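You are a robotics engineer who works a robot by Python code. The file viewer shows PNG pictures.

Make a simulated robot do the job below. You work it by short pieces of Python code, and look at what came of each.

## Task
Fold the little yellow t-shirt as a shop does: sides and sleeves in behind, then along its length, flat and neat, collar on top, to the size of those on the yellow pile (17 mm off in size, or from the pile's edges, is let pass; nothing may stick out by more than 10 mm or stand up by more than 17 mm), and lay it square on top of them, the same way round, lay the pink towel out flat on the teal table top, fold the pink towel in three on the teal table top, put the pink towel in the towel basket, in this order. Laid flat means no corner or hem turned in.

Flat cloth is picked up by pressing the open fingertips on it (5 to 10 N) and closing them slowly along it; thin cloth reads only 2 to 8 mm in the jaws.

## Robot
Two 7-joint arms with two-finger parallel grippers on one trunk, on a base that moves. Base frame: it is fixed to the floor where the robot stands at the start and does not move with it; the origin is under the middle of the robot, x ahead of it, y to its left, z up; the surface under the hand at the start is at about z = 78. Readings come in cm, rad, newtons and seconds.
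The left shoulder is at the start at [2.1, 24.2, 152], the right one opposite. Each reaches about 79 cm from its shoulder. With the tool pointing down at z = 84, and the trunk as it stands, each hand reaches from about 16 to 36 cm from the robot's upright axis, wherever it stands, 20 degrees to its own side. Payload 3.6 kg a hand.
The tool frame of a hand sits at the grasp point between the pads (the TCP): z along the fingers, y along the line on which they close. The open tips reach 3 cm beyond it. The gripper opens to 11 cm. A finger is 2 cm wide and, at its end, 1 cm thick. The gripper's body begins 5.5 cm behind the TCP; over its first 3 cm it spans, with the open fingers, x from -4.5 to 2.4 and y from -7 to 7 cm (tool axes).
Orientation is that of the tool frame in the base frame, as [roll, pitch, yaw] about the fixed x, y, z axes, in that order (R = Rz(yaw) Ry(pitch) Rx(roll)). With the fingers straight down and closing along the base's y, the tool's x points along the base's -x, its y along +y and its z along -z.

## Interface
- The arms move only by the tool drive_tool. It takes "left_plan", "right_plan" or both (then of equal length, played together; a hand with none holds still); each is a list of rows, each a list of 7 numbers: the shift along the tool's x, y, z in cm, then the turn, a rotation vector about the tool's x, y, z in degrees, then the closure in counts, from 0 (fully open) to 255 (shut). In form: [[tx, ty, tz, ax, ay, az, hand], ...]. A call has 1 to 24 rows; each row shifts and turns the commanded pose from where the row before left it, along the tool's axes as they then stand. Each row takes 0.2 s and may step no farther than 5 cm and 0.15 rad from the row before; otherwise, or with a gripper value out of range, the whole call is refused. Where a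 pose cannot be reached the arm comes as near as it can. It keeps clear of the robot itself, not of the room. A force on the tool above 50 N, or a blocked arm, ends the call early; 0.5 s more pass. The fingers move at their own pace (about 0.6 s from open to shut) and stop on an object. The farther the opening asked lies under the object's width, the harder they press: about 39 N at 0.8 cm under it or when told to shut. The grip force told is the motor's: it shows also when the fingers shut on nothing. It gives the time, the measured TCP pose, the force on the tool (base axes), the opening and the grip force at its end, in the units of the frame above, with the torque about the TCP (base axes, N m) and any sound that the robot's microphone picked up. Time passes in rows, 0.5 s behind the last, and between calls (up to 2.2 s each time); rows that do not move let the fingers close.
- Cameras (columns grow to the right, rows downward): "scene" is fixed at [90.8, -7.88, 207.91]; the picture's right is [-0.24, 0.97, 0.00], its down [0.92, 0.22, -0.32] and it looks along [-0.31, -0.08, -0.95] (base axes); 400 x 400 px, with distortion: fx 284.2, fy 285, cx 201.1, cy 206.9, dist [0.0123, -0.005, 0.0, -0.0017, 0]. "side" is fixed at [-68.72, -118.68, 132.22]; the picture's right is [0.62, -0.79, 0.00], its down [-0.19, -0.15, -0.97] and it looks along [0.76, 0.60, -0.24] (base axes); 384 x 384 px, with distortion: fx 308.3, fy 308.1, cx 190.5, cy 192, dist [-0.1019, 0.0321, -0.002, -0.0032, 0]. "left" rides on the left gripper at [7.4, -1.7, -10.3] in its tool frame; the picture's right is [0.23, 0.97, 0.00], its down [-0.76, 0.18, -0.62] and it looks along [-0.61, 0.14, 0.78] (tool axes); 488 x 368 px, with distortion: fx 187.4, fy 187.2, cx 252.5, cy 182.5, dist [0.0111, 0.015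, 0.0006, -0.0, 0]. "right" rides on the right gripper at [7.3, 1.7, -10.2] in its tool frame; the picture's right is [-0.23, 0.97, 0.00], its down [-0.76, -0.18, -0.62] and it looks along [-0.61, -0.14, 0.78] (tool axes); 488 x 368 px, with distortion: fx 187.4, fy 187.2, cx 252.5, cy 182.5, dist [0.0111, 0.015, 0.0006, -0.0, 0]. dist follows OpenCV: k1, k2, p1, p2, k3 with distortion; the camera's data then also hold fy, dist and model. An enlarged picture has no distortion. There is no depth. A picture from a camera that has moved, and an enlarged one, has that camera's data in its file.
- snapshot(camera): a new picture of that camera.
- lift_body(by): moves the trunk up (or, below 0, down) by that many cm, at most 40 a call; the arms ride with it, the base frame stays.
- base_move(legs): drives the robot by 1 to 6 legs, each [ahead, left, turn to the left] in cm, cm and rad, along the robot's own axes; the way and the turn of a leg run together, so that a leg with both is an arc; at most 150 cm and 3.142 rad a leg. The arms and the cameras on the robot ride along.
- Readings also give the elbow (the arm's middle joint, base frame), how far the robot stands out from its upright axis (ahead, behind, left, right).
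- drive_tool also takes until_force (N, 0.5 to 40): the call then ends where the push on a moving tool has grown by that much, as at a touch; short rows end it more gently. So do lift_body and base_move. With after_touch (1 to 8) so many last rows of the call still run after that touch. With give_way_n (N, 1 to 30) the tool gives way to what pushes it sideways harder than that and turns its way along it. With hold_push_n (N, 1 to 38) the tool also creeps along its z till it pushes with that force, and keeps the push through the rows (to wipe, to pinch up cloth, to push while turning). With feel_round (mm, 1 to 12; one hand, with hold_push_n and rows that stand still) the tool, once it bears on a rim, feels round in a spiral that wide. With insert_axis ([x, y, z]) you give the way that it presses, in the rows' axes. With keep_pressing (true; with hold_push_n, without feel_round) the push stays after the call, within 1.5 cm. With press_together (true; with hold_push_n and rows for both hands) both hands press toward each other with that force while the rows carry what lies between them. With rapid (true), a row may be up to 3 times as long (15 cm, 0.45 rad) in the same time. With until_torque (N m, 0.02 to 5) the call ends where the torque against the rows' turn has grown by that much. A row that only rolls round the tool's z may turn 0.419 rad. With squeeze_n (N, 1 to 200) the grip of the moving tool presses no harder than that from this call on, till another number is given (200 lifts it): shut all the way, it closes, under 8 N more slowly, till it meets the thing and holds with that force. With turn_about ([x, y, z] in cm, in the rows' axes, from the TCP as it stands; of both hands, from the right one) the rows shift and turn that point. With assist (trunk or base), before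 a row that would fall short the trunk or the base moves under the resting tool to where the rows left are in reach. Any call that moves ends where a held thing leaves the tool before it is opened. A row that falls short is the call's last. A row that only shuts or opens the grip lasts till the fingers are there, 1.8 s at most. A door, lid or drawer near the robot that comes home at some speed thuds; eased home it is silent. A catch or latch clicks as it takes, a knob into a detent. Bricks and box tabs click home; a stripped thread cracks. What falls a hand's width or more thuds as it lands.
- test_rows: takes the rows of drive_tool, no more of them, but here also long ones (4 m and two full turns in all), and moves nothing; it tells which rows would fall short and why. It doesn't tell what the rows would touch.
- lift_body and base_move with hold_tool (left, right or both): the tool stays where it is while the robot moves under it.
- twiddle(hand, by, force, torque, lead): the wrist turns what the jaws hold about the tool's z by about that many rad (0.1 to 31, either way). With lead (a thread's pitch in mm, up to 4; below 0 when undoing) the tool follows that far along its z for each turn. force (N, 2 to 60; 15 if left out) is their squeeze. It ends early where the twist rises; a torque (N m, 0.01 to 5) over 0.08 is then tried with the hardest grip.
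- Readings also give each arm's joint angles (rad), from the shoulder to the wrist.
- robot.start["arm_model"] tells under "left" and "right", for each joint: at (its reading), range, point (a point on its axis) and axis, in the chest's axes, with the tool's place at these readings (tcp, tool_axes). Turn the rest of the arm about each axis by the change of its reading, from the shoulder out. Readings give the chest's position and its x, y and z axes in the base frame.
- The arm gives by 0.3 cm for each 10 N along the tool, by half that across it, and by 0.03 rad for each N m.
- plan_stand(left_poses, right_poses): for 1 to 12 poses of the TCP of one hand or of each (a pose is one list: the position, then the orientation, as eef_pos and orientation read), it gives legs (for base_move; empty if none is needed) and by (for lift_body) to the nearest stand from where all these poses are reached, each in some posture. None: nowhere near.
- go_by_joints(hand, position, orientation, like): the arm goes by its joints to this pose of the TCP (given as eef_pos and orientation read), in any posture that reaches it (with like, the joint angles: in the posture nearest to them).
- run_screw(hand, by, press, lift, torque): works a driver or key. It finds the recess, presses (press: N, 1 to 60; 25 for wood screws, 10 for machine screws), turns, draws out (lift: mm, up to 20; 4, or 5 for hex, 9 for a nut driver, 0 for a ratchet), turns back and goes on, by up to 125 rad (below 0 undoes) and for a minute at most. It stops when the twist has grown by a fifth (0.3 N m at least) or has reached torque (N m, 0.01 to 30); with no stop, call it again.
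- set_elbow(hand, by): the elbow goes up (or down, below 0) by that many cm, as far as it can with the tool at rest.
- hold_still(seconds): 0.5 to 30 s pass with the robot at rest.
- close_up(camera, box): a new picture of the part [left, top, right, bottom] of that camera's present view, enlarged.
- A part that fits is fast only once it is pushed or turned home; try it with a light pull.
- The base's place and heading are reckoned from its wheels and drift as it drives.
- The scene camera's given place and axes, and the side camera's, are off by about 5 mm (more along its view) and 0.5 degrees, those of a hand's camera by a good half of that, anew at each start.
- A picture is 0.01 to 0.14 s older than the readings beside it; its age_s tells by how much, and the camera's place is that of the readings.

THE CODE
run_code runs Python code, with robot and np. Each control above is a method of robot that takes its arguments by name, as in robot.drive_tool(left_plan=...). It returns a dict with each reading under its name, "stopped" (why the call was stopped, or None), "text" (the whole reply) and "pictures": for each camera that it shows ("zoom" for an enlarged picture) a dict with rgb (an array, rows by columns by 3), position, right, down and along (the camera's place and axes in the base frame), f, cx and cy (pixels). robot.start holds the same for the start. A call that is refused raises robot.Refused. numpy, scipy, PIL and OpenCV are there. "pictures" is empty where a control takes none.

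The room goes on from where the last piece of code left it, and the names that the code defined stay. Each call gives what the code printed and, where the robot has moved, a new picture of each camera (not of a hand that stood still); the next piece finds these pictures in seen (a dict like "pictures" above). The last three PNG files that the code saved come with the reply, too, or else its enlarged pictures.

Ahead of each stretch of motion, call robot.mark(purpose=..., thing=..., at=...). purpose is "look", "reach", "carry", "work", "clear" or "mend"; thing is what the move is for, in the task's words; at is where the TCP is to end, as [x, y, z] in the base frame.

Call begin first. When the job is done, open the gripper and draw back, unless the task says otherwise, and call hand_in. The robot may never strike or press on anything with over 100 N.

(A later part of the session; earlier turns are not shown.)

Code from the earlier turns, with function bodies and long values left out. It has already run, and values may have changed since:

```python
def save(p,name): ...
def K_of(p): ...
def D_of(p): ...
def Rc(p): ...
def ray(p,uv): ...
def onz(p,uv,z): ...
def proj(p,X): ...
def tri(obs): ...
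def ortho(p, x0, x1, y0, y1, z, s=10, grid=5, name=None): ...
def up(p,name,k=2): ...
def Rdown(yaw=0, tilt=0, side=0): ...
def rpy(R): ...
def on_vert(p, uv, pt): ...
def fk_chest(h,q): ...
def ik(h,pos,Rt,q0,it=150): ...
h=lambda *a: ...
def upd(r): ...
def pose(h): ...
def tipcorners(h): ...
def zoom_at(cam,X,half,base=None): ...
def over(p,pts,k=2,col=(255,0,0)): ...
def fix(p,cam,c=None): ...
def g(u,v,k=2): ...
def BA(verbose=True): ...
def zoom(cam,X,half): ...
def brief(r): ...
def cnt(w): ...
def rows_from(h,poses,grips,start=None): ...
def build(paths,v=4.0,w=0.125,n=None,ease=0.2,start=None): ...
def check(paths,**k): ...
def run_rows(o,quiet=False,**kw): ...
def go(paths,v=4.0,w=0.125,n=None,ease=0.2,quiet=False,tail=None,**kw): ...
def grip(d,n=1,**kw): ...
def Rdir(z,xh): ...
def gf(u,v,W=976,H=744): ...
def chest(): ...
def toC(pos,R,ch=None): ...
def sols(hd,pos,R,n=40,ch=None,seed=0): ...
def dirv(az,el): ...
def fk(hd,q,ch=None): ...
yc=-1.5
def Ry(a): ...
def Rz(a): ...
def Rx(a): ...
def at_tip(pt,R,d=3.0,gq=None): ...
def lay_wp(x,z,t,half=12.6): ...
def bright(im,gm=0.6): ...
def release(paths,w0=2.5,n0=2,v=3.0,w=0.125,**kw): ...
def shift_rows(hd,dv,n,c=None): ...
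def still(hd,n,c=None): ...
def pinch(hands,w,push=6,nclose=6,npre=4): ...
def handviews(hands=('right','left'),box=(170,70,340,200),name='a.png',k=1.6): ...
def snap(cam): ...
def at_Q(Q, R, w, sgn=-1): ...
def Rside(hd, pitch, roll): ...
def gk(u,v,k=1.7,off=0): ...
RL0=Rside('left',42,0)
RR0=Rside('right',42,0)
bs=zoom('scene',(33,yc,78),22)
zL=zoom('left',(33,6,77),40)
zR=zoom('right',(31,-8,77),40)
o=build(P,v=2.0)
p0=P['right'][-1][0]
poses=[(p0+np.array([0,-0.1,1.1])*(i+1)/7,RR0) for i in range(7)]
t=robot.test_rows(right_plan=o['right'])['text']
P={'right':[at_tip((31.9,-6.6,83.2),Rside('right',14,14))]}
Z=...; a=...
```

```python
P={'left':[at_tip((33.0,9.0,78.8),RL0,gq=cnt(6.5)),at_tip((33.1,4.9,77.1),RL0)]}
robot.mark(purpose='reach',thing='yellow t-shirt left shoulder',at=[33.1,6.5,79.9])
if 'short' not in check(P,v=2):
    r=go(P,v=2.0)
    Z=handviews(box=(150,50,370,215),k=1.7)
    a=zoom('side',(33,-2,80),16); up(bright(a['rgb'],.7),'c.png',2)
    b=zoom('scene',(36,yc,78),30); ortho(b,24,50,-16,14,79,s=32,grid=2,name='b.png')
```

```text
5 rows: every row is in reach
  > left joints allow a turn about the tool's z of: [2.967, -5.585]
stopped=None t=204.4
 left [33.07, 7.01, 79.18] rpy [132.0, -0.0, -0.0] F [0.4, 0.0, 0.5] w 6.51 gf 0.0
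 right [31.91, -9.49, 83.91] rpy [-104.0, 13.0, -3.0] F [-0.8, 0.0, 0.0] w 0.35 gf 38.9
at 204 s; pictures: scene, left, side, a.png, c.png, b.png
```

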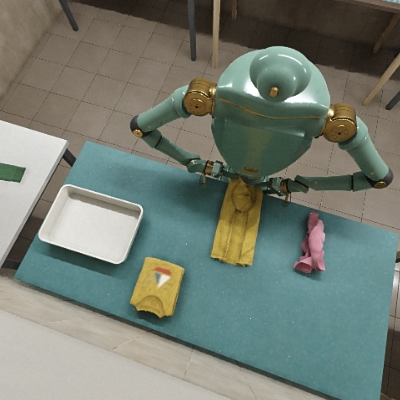

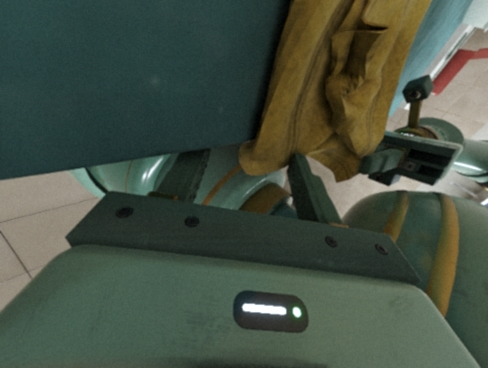

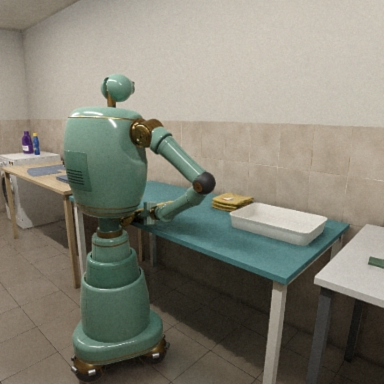

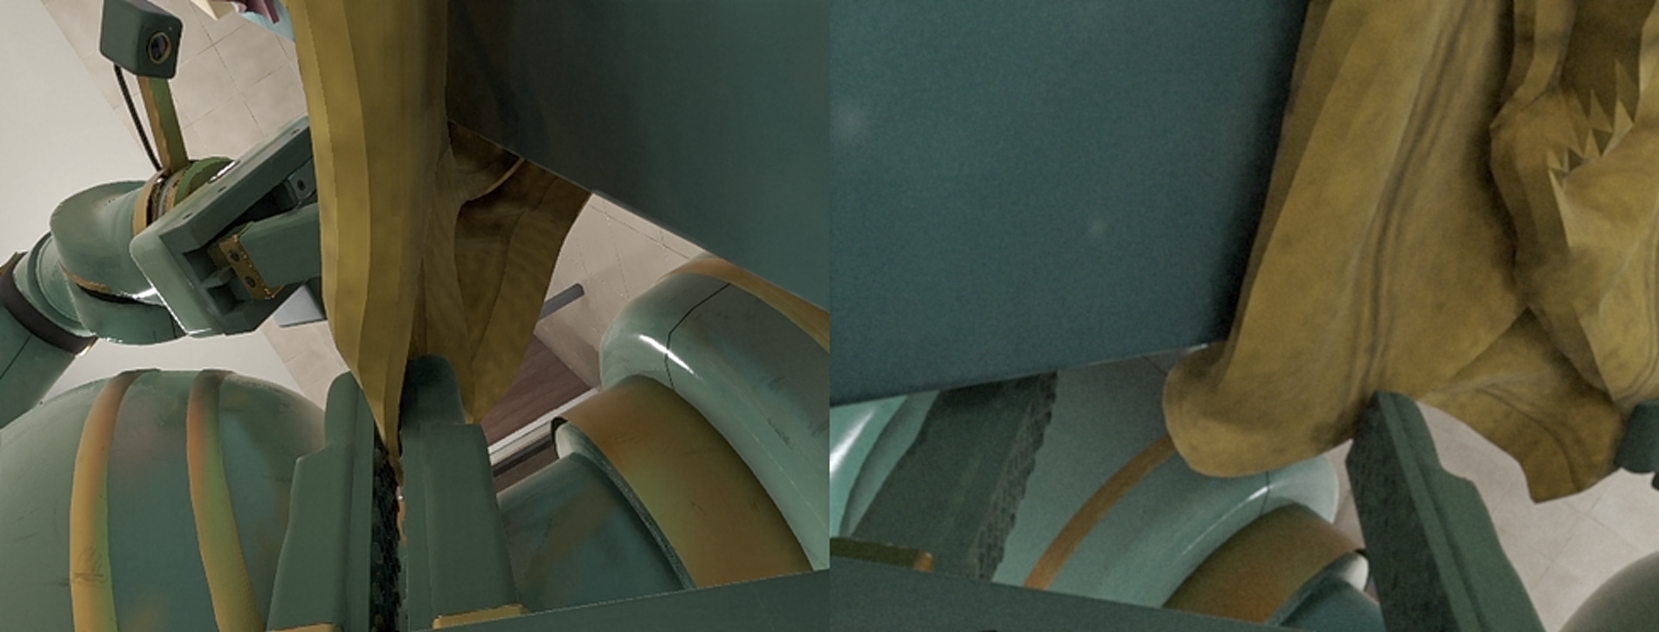

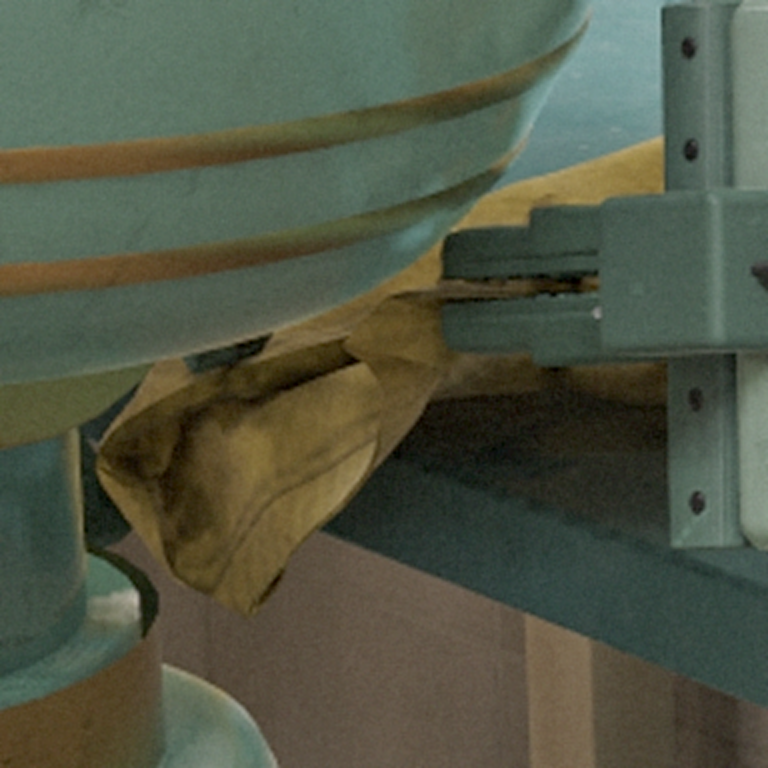

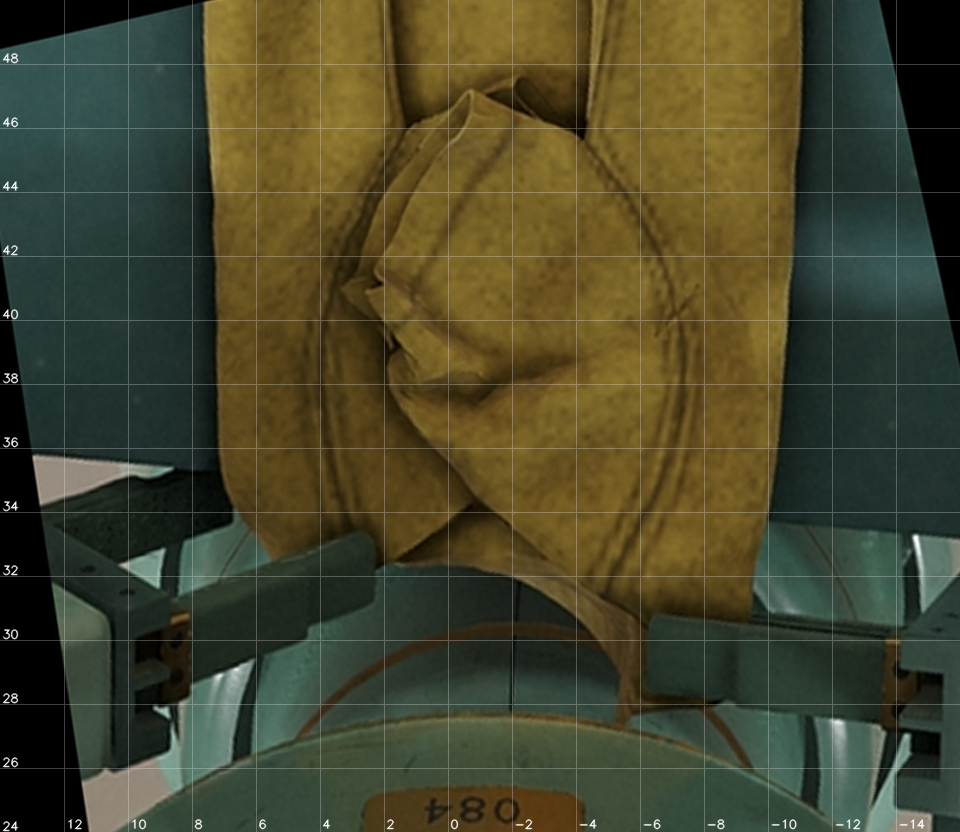

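```python
p0=pose('left')[0]
dl=[(0.08,-0.35,-0.1),(0.15,-0.65,-0.1),(0.2,-0.8,0.05),(0.25,-0.9,0.25),(0.25,-0.9,0.45),(0.25,-0.9,0.65),(0.25,-0.9,0.8)]
o={'left':rows_from('left',[(p0+np.array(d),RL0) for d in dl],[cnt(w) for w in np.linspace(6.5,0,8)[1:]])+still('left',1,255)}
r=run_rows(o)
Z=handviews(box=(150,50,370,215),k=1.7)
a=zoom('side',(33,-2,80),16); up(bright(a['rgb'],.7),'c.png',2)
b=zoom('scene',(36,yc,78),30); ortho(b,24,50,-16,14,79,s=32,grid=2,name='b.png')
```

```text
> left joints allow a turn about the tool's z of: [2.967, -5.585]
stopped=None t=206.3
 left [33.28, 6.16, 79.97] rpy [132.0, 0.0, -0.0] F [-1.0, 0.0, 0.8] w 0.4 gf 39.4
 right [31.89, -9.48, 83.91] rpy [-104.0, 13.0, -3.0] F [-0.9, 0.1, 0.0] w 0.35 gf 39.1
at 206 s; pictures: scene, left, side, a.png, c.png, b.png
```

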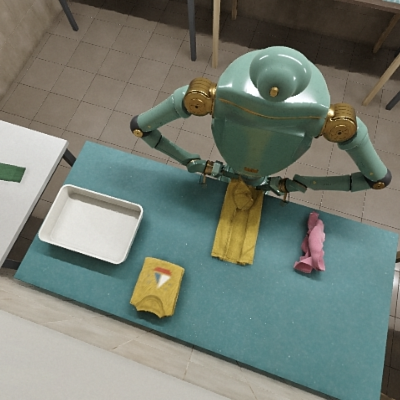

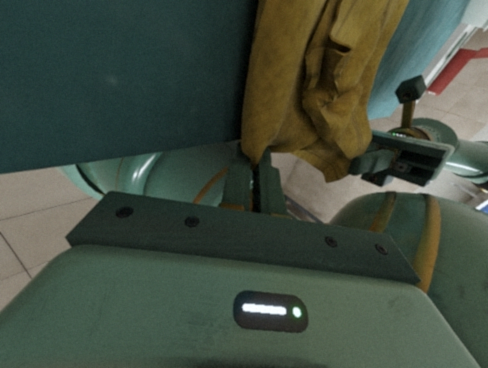

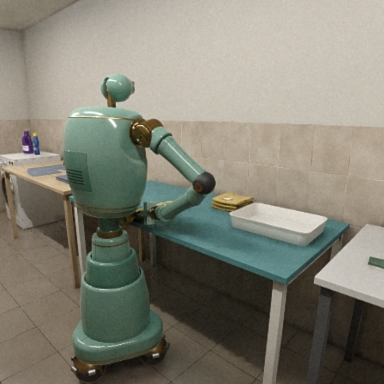

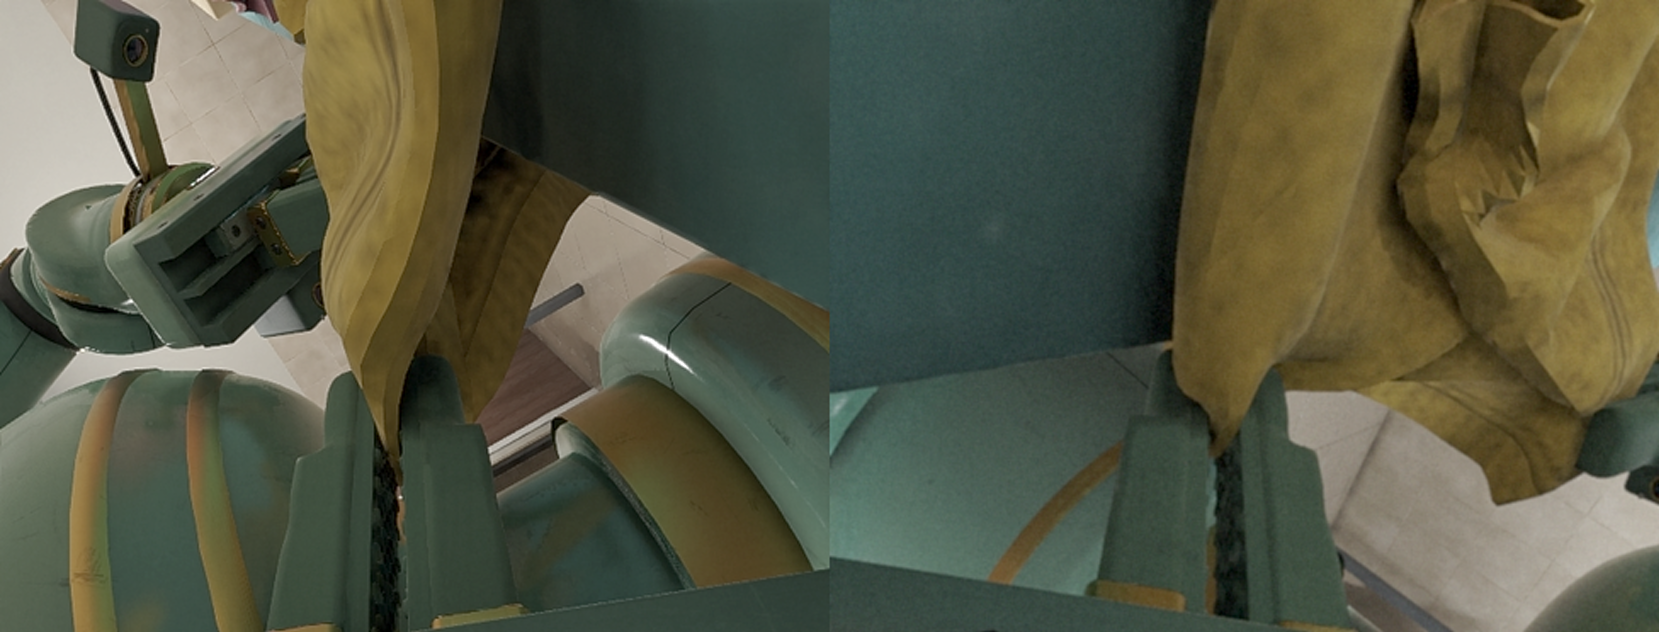

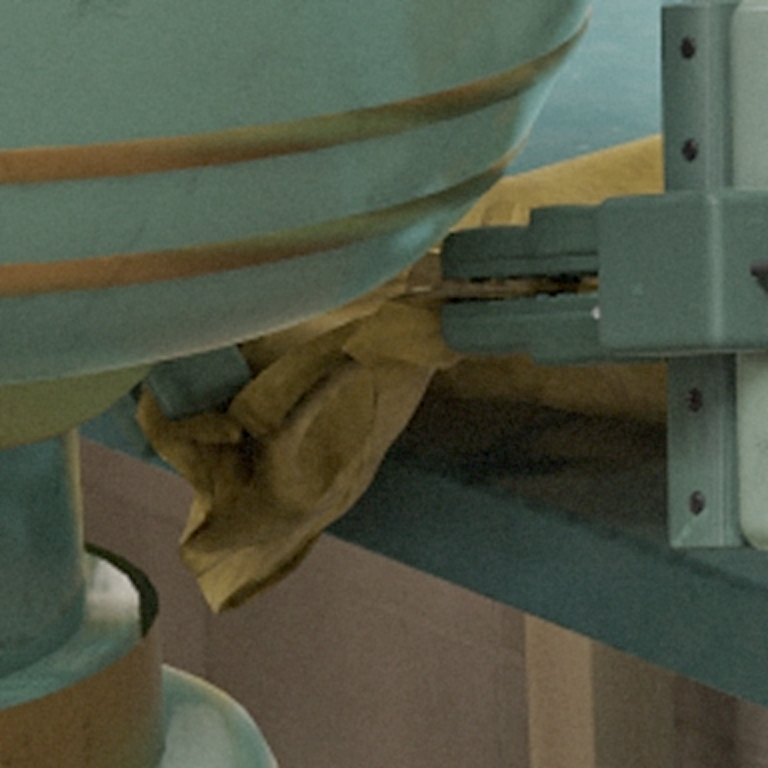

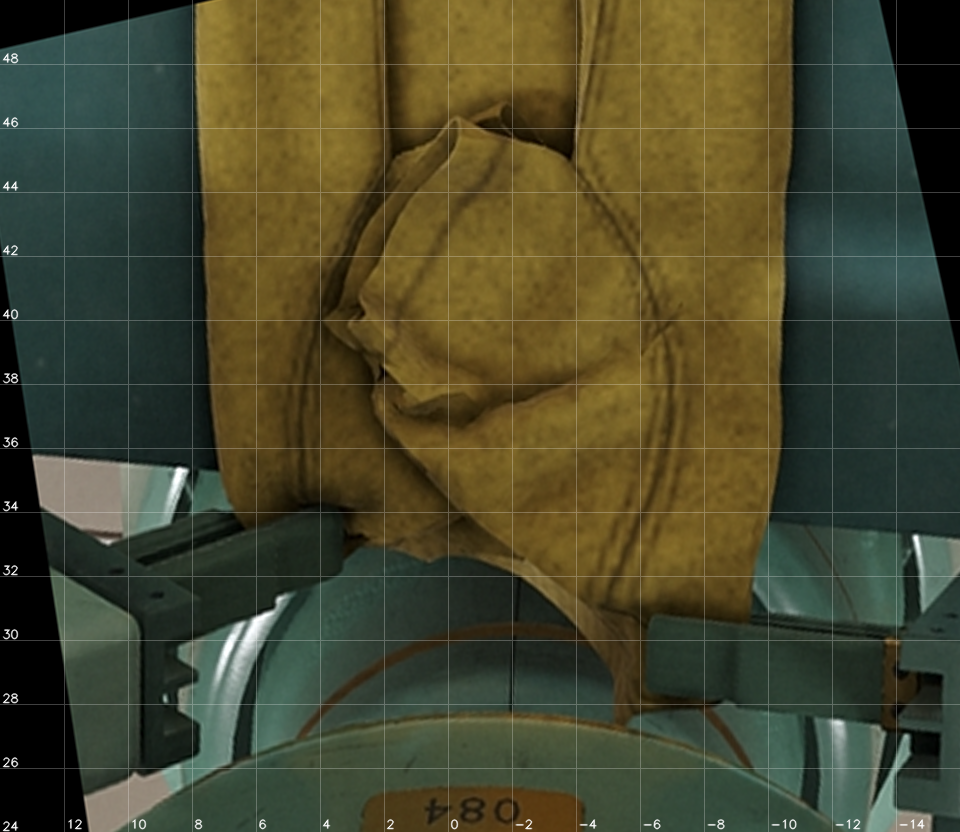

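```python
P={'left':[at_tip((33.1,4.2,81.5),Rside('left',32,5)),at_tip((35.6,4.4,87.5),Rside('left',14,38))],
   'right':[at_tip((31.8,-6.7,84),Rside('right',14,18)),at_tip((34.6,-6.9,87.5),Rside('right',14,38))]}
if 'short' not in check(P,w=0.1):
    robot.mark(purpose='work',thing='yellow t-shirt',at=[35,-1.3,88])
    r=go(P,w=0.1)
    Z=handviews(box=(150,50,370,215),k=1.7)
    a=zoom('side',(36,-2,86),18); up(bright(a['rgb'],.7),'c.png',2)
    b=zoom('scene',(36,yc,86),26); up(bright(b['rgb'],.7),'b.png',2.2)
```

```text
11 rows: every row is in reach
  > left joints allow a turn about the tool's z of: [3.142, -4.712] | right joints allow a turn about the tool's z of: [4.712, -3.142]
stopped=None t=209.0
 left [35.58, 7.31, 88.2] rpy [107.0, 37.0, 11.0] F [0.3, -0.1, 0.0] w 0.4 gf 39.1
 right [34.59, -9.82, 88.24] rpy [-107.0, 37.0, -11.0] F [-0.8, 0.3, 0.1] w 0.35 gf 39.1
at 209 s; pictures: scene, right, left, side, a.png, c.png, b.png
```

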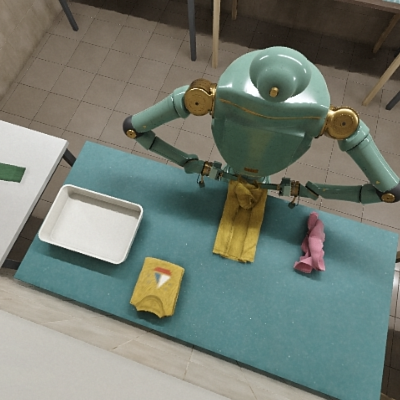

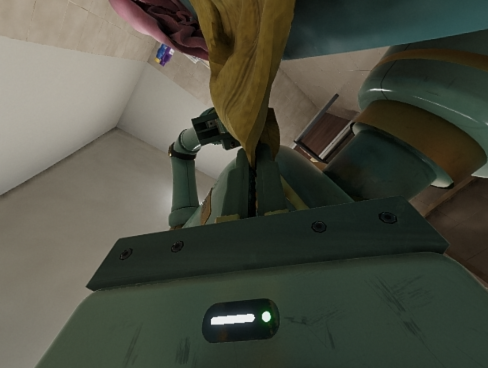

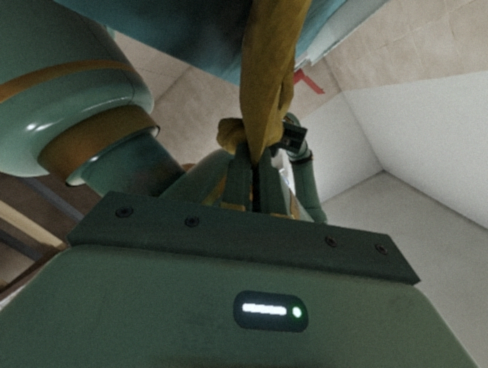

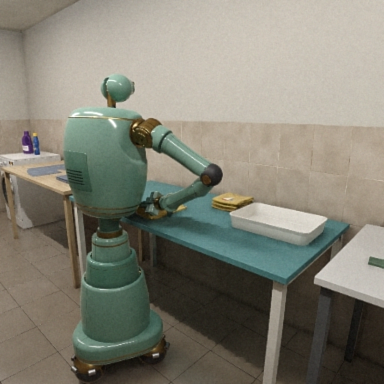

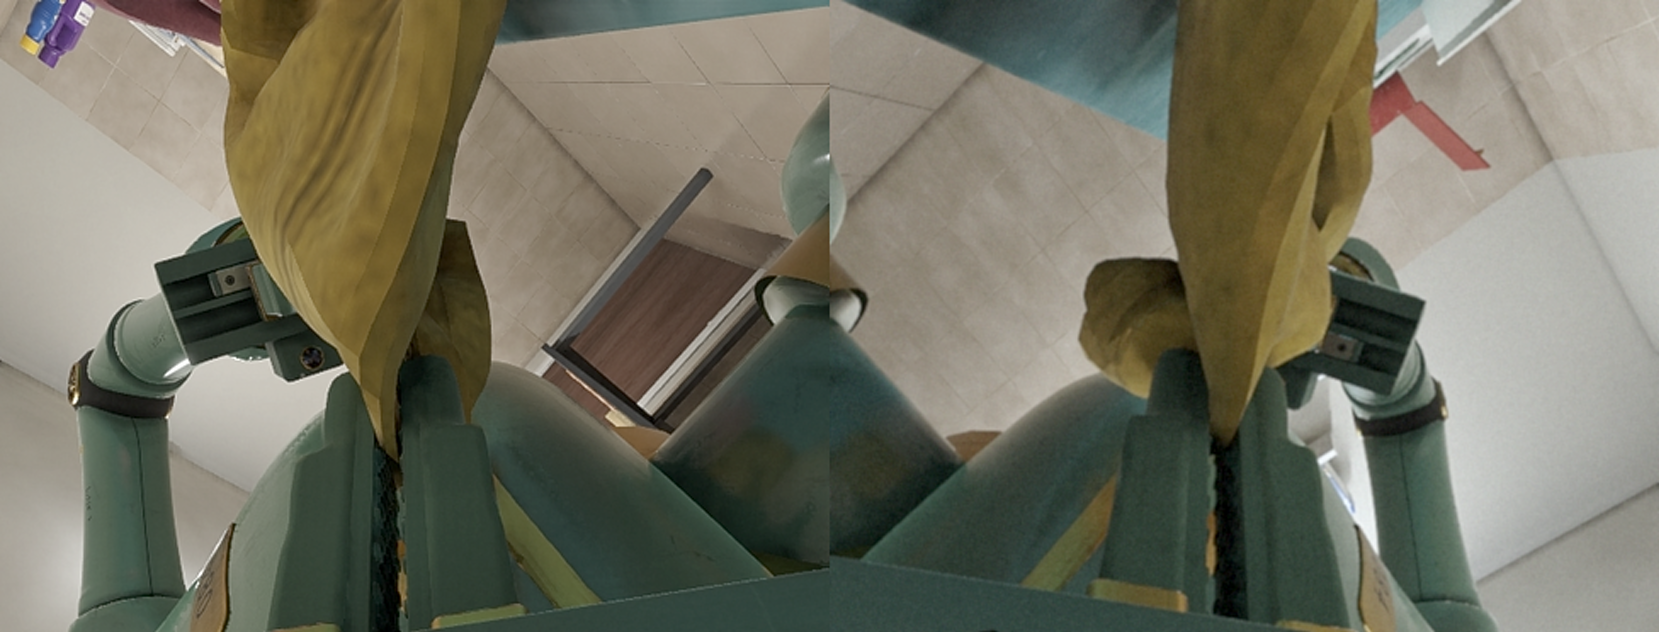

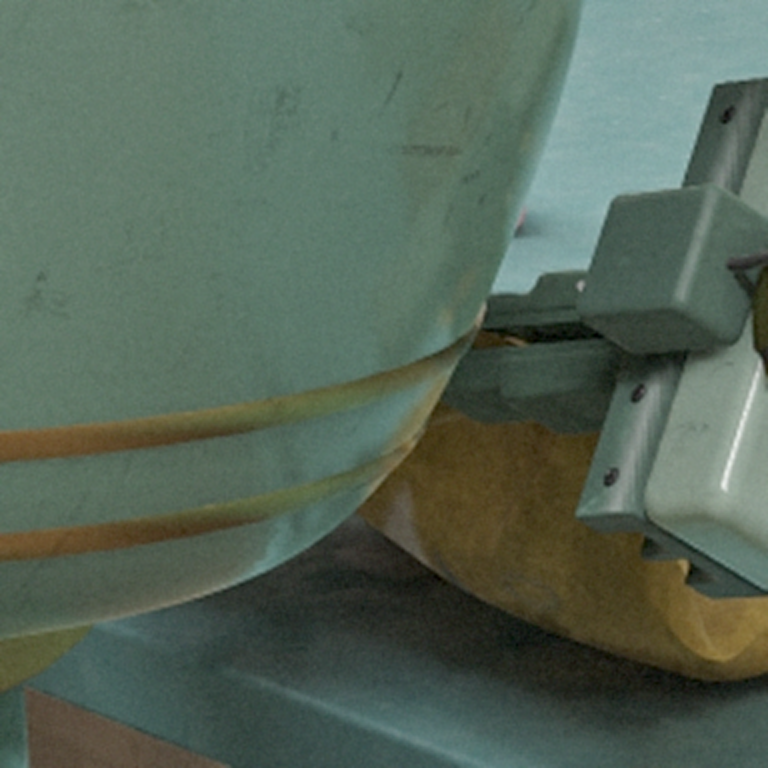

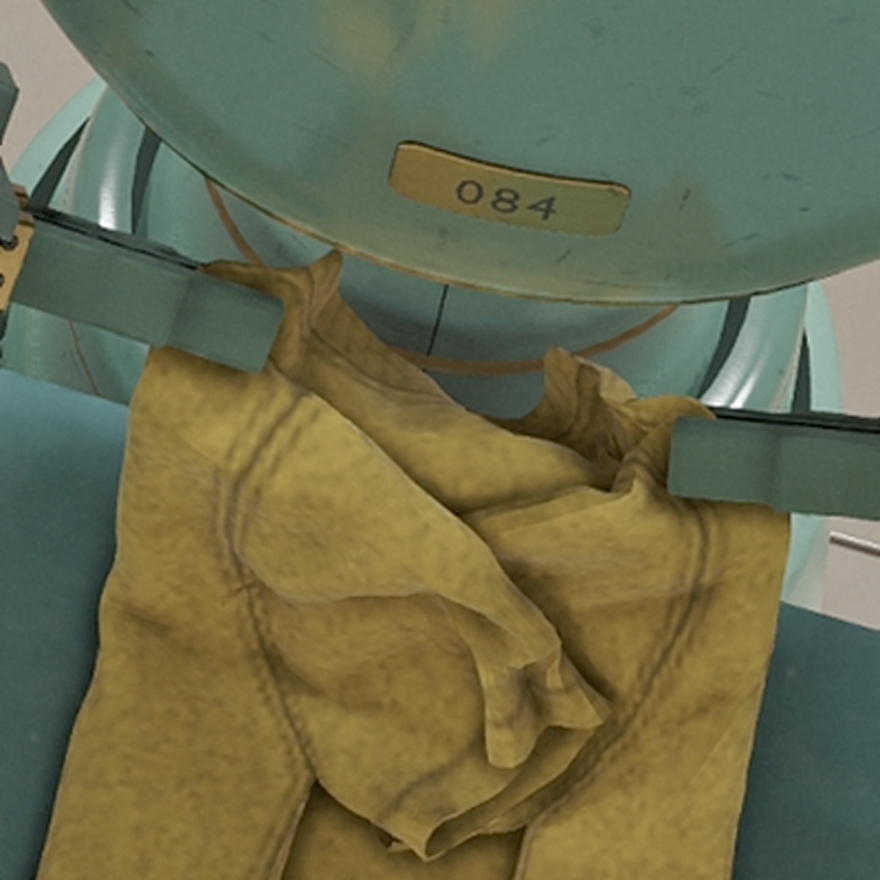

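```python
b=zoom('scene',(56,yc,78),44); ortho(b,36,76,-16,14,78.7,s=24,grid=2,name='b.png')
fold=[(41,92,10,68),(48,92.5,10,100),(55,89,16,135),(61,85,26,162),(65,83,33,172)]
Pd={'left':[at_tip((x-0.3*i/4*4+0.6,4.5,z),Rside('left',p,rl)) for i,(x,z,p,rl) in enumerate(fold)],'right':[at_tip((x+0.15*i,-7.0,z),Rside('right',p,rl)) for i,(x,z,p,rl) in enumerate(fold)]}
check(Pd,w=0.135,ease=0.12)
print([np.round(w[0],1) for w in Pd['left']])
```

```text
21 rows: every row is in reach
[array([41.6,  7.5, 92.5]), array([48.3,  7.5, 93. ]), array([55. ,  7.4, 89.8]), array([60.7,  7.2, 86.3]), array([64.4,  7. , 84.6])]
at 209 s; pictures: scene, side, b.png
```

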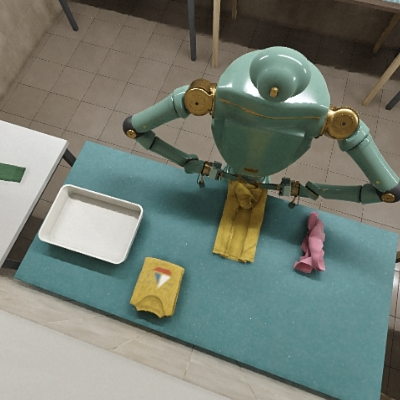

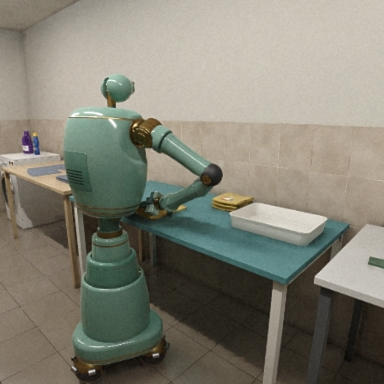

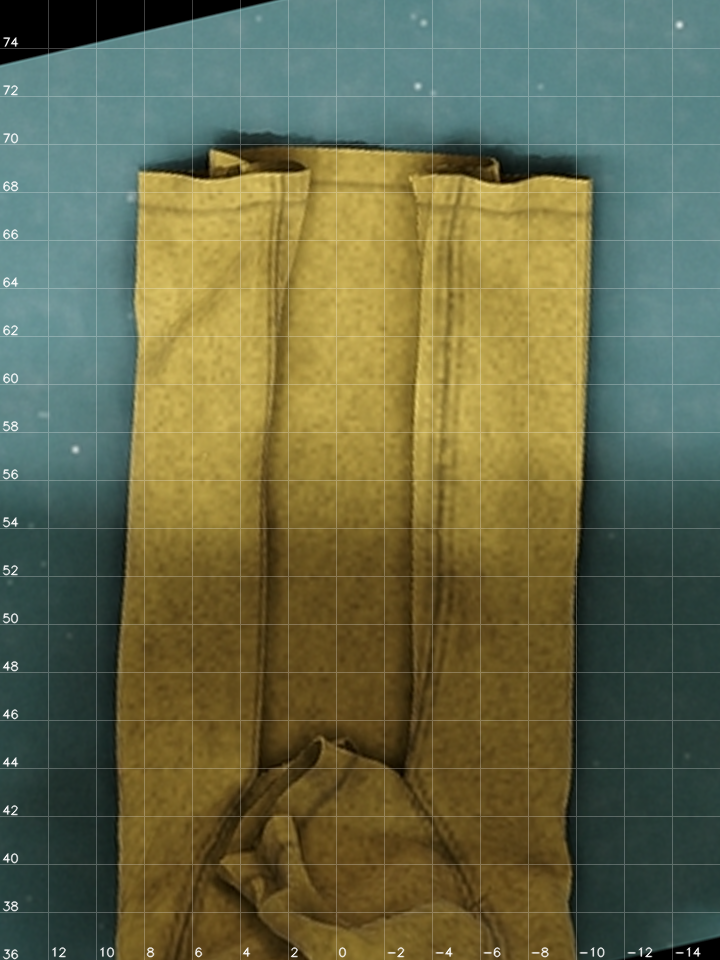

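```python
fold=[(41,92,10,68),(48,92.5,10,100),(55,89,16,135),(61,85,26,162),(65,83,33,172)]
Pd={'left':[at_tip((x+0.6-0.25*i,4.8,z),Rside('left',p,rl)) for i,(x,z,p,rl) in enumerate(fold)],'right':[at_tip((x+0.1*i,-6.8,z),Rside('right',p,rl)) for i,(x,z,p,rl) in enumerate(fold)]}
robot.mark(purpose='work',thing='yellow t-shirt',at=[65,-1,84.6])
r=go(Pd,w=0.135,ease=0.12)
b=zoom('scene',(58,yc,80),40); ortho(b,42,76,-17,15,80.5,s=26,grid=2,name='b.png')
a=zoom('side',(58,-2,81),24); up(bright(a['rgb'],.8),'c.png',2)
Z=handviews(box=(100,0,400,225),k=1.7)
```

```text
> left joints allow a turn about the tool's z of: [5.76, -1.222] | right joints allow a turn about the tool's z of: [1.047, -5.76]
stopped=None t=213.8
 left [64.64, 7.36, 84.78] rpy [-124.0, 7.0, 176.0] F [0.0, 0.0, 0.6] w 0.38 gf 39.4
 right [65.43, -9.24, 84.51] rpy [123.0, 7.0, -176.0] F [-0.7, -0.1, 0.0] w 0.35 gf 38.8
at 215 s; pictures: scene, right, left, side, b.png, c.png, a.png
```

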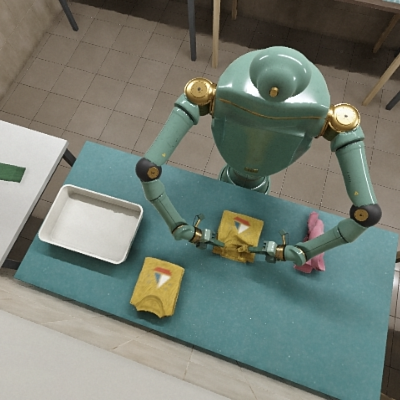

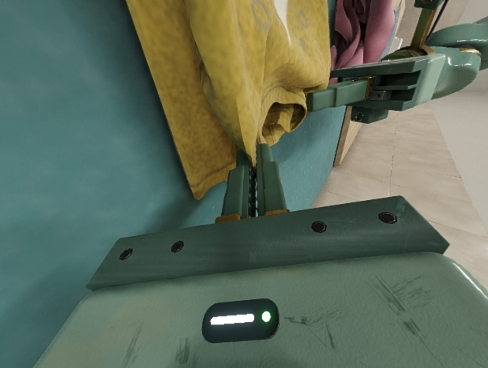

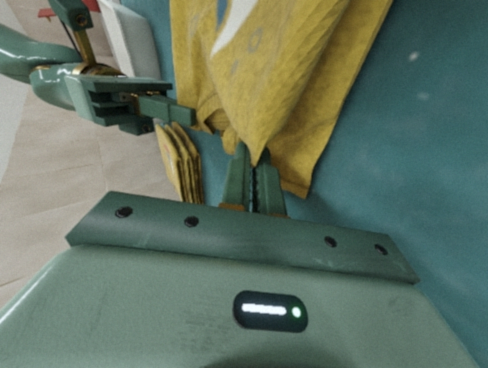

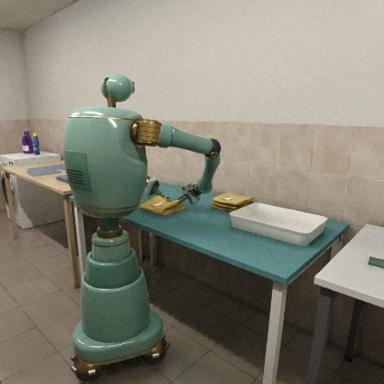

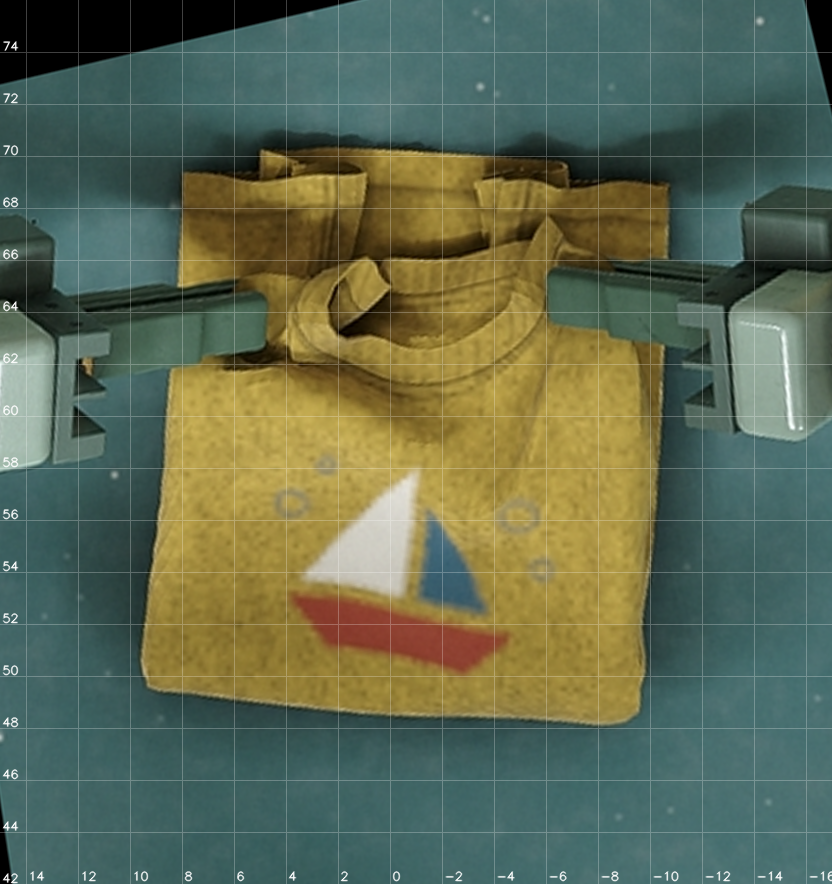

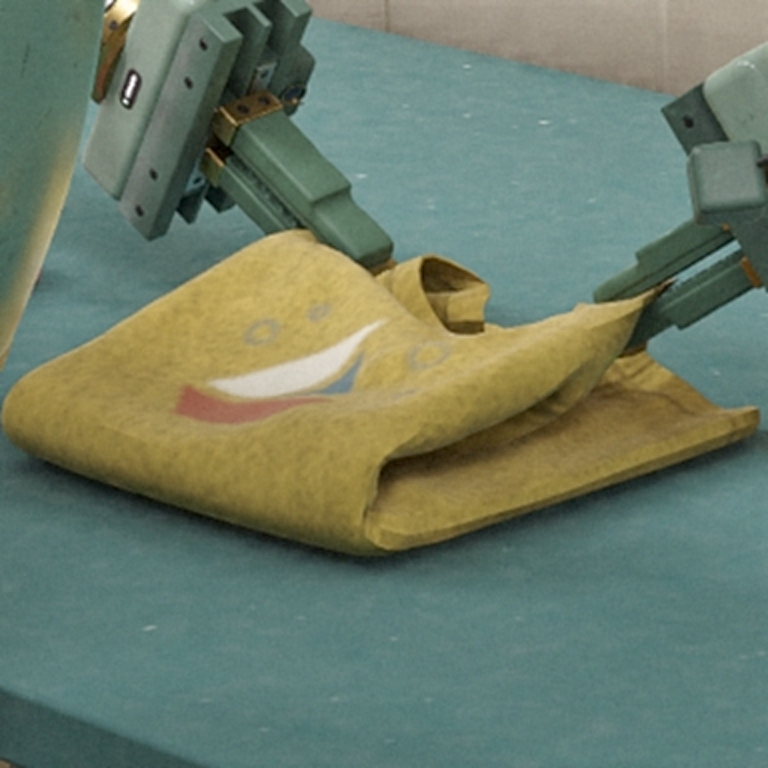

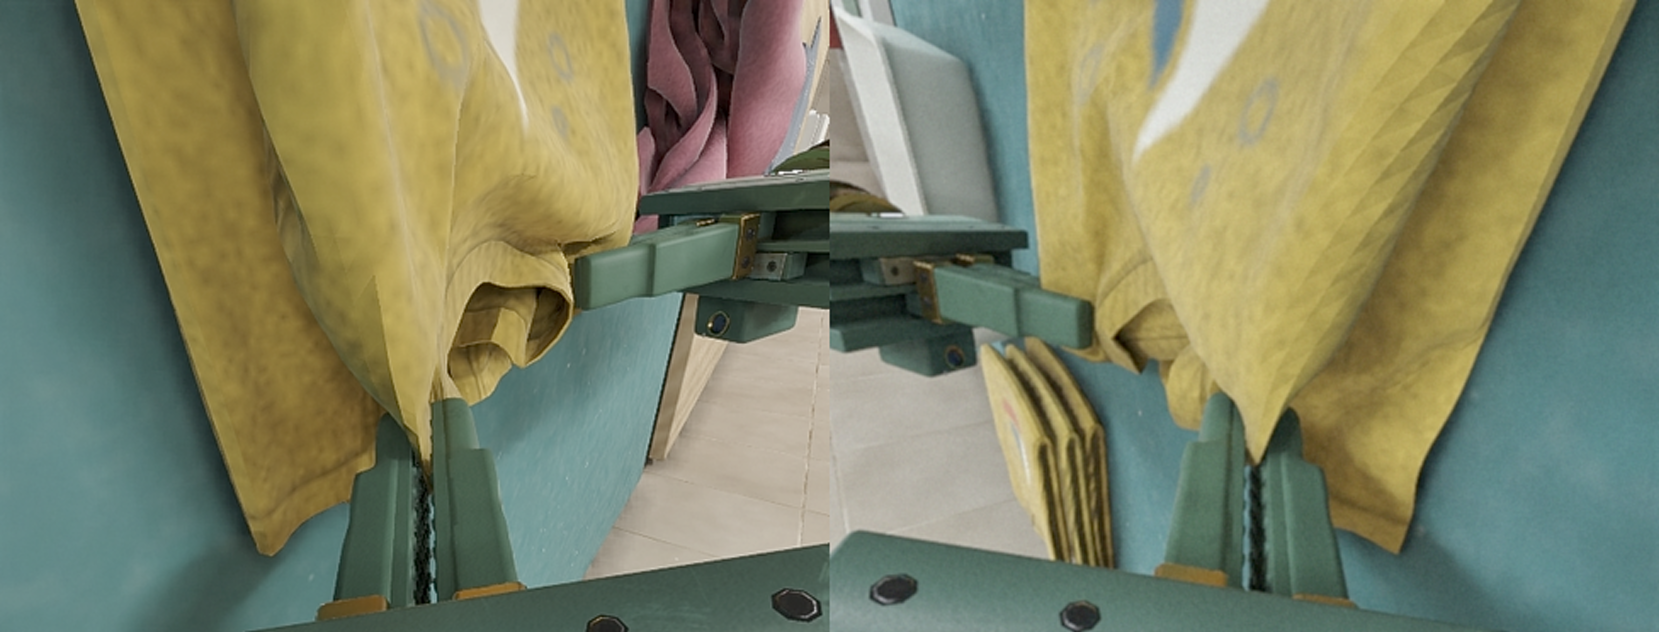

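```python
P={'left':[at_tip((66.3,5.4,82.4),Rside('left',31,177)),at_tip((67.3,5.6,81.3),Rside('left',30,180))],'right':[at_tip((67.4,-7.3,82.4),Rside('right',31,177)),at_tip((68.4,-7.5,81.3),Rside('right',30,180))]}
if 'short' not in check(P,v=1):
    robot.mark(purpose='work',thing='yellow t-shirt',at=[68,-1,82.8])
    r=go(P,v=1)
    b=zoom('scene',(60,yc,80),36); ortho(b,44,76,-17,15,80.5,s=28,grid=2,name='b.png')
    a=zoom('side',(60,-2,81),22); up(bright(a['rgb'],.8),'c.png',2)
    Z=handviews(box=(100,0,400,225),k=1.7)
```

```text
5 rows: every row is in reach
  > left joints allow a turn about the tool's z of: [5.76, -1.047] | right joints allow a turn about the tool's z of: [1.047, -5.76]
stopped=None t=216.5
 left [67.25, 8.13, 82.77] rpy [-120.0, -0.0, 180.0] F [0.3, -0.2, 0.4] w 0.38 gf 38.8
 right [68.42, -10.1, 82.82] rpy [120.0, -0.0, -180.0] F [-1.4, 0.4, 0.4] w 0.35 gf 39.2
at 217 s; pictures: scene, right, left, side, b.png, c.png, a.png
```

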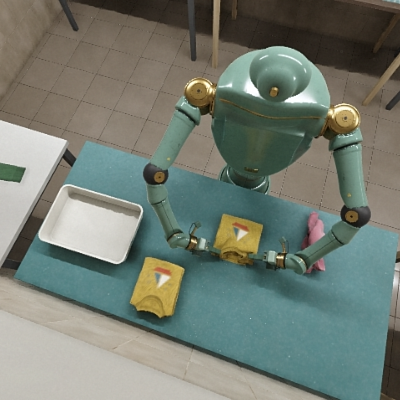

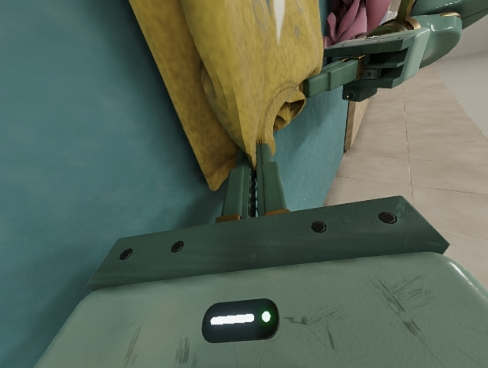

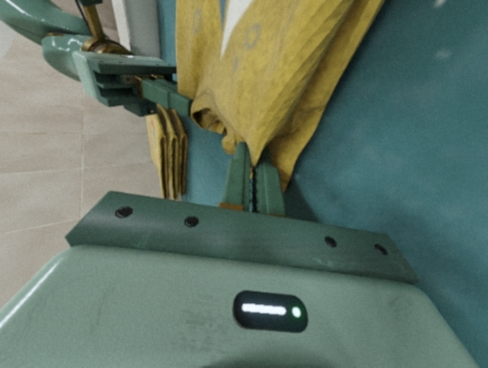

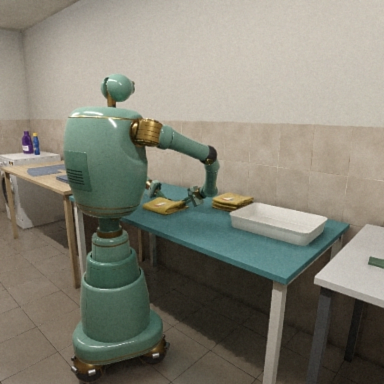

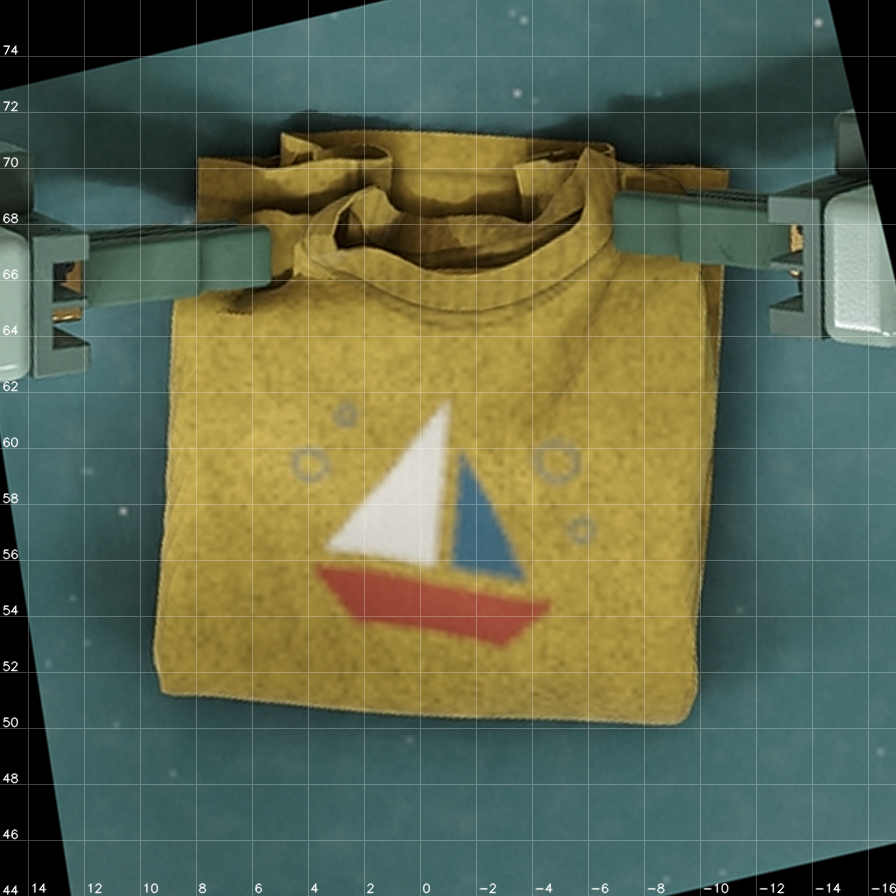

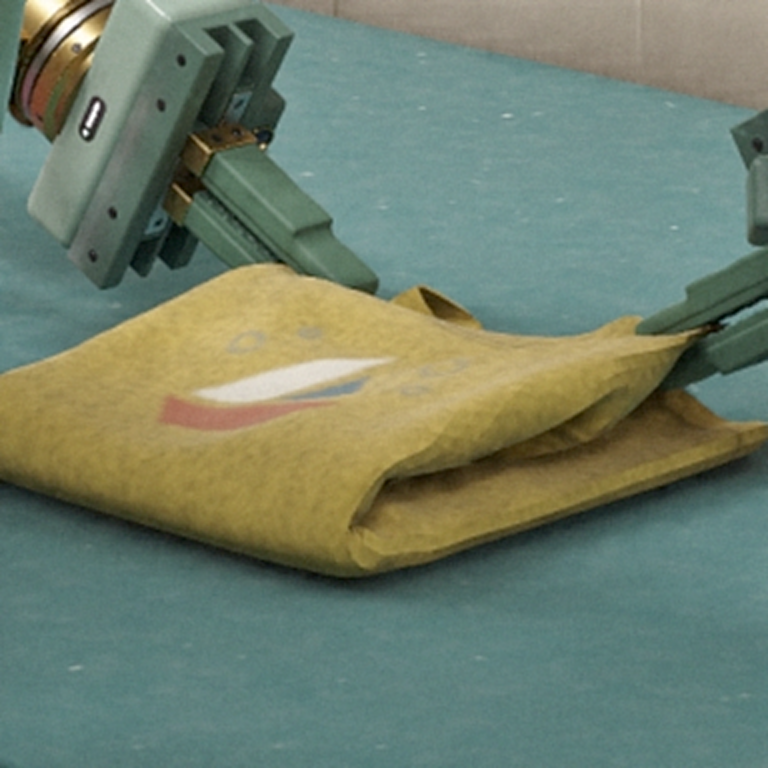

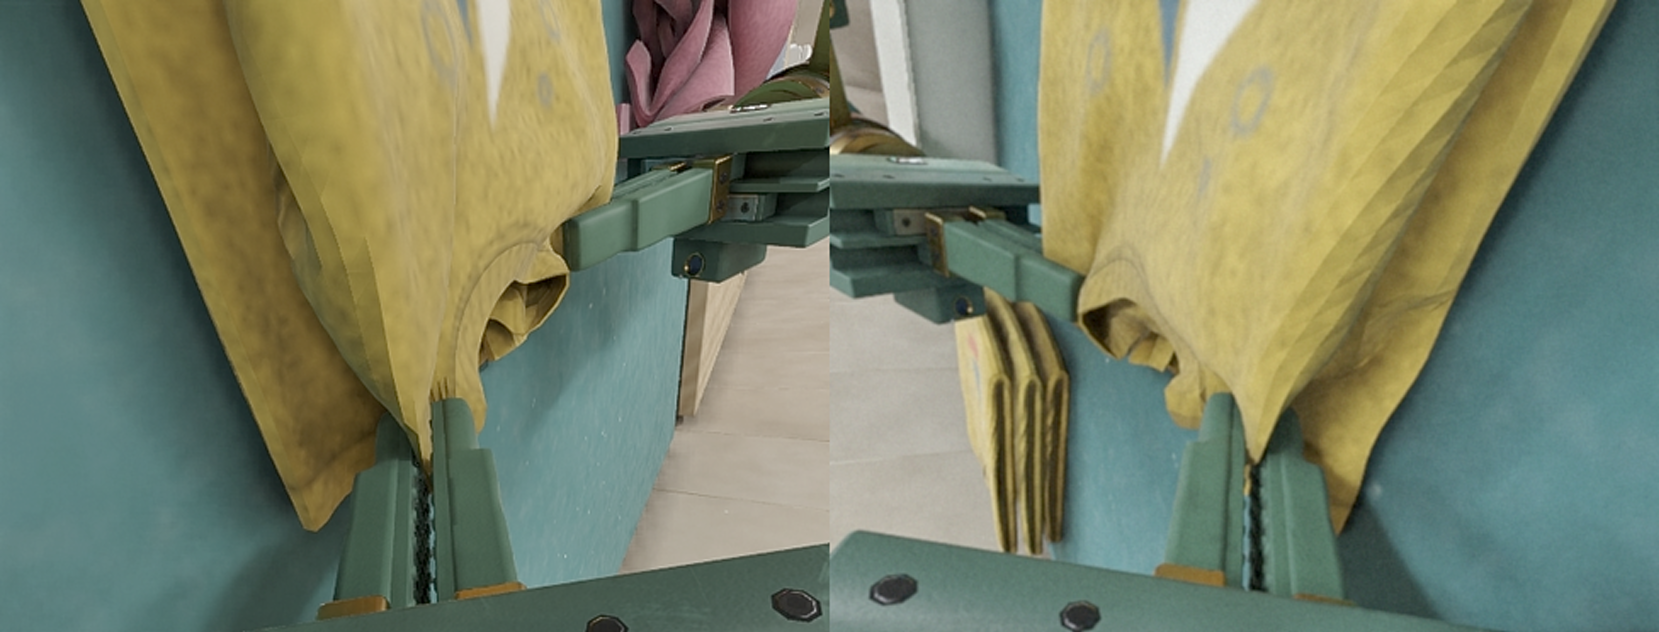

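```python
P={'left':[at_tip((66.6,5.7,84.6),Rside('left',24,163)),at_tip((70.0,5.6,85.0),Rside('left',24,160)),at_tip((71.0,5.5,83.4),Rside('left',27,166))],
   'right':[at_tip((67.7,-7.6,84.6),Rside('right',24,163)),at_tip((71.0,-7.8,85.0),Rside('right',24,160)),at_tip((71.8,-7.9,83.4),Rside('right',27,166))]}
if 'short' not in check(P,v=1.3):
    robot.mark(purpose='mend',thing='yellow t-shirt collar',at=[71,-1,84.8])
    r=go(P,v=1.3)
    b=zoom('scene',(62,yc,80),36); ortho(b,46,78,-17,15,80.5,s=28,grid=2,name='b.png')
    a=zoom('side',(62,-2,81),22); up(bright(a['rgb'],.8),'c.png',2)
    Z=handviews(box=(100,0,400,225),k=1.7)
```

```text
9 rows: every row is in reach
  > left joints allow a turn about the tool's z of: [5.411, -1.222] | right joints allow a turn about the tool's z of: [1.222, -5.236]
stopped=None t=219.4
 left [71.0, 8.23, 84.75] rpy [-118.0, 12.0, 174.0] F [0.3, -1.5, 0.1] w 0.38 gf 38.6
 right [71.75, -10.64, 84.78] rpy [118.0, 12.0, -174.0] F [-0.8, 1.4, 0.1] w 0.35 gf 39.0
at 219 s; pictures: scene, right, left, side, b.png, c.png, a.png
```

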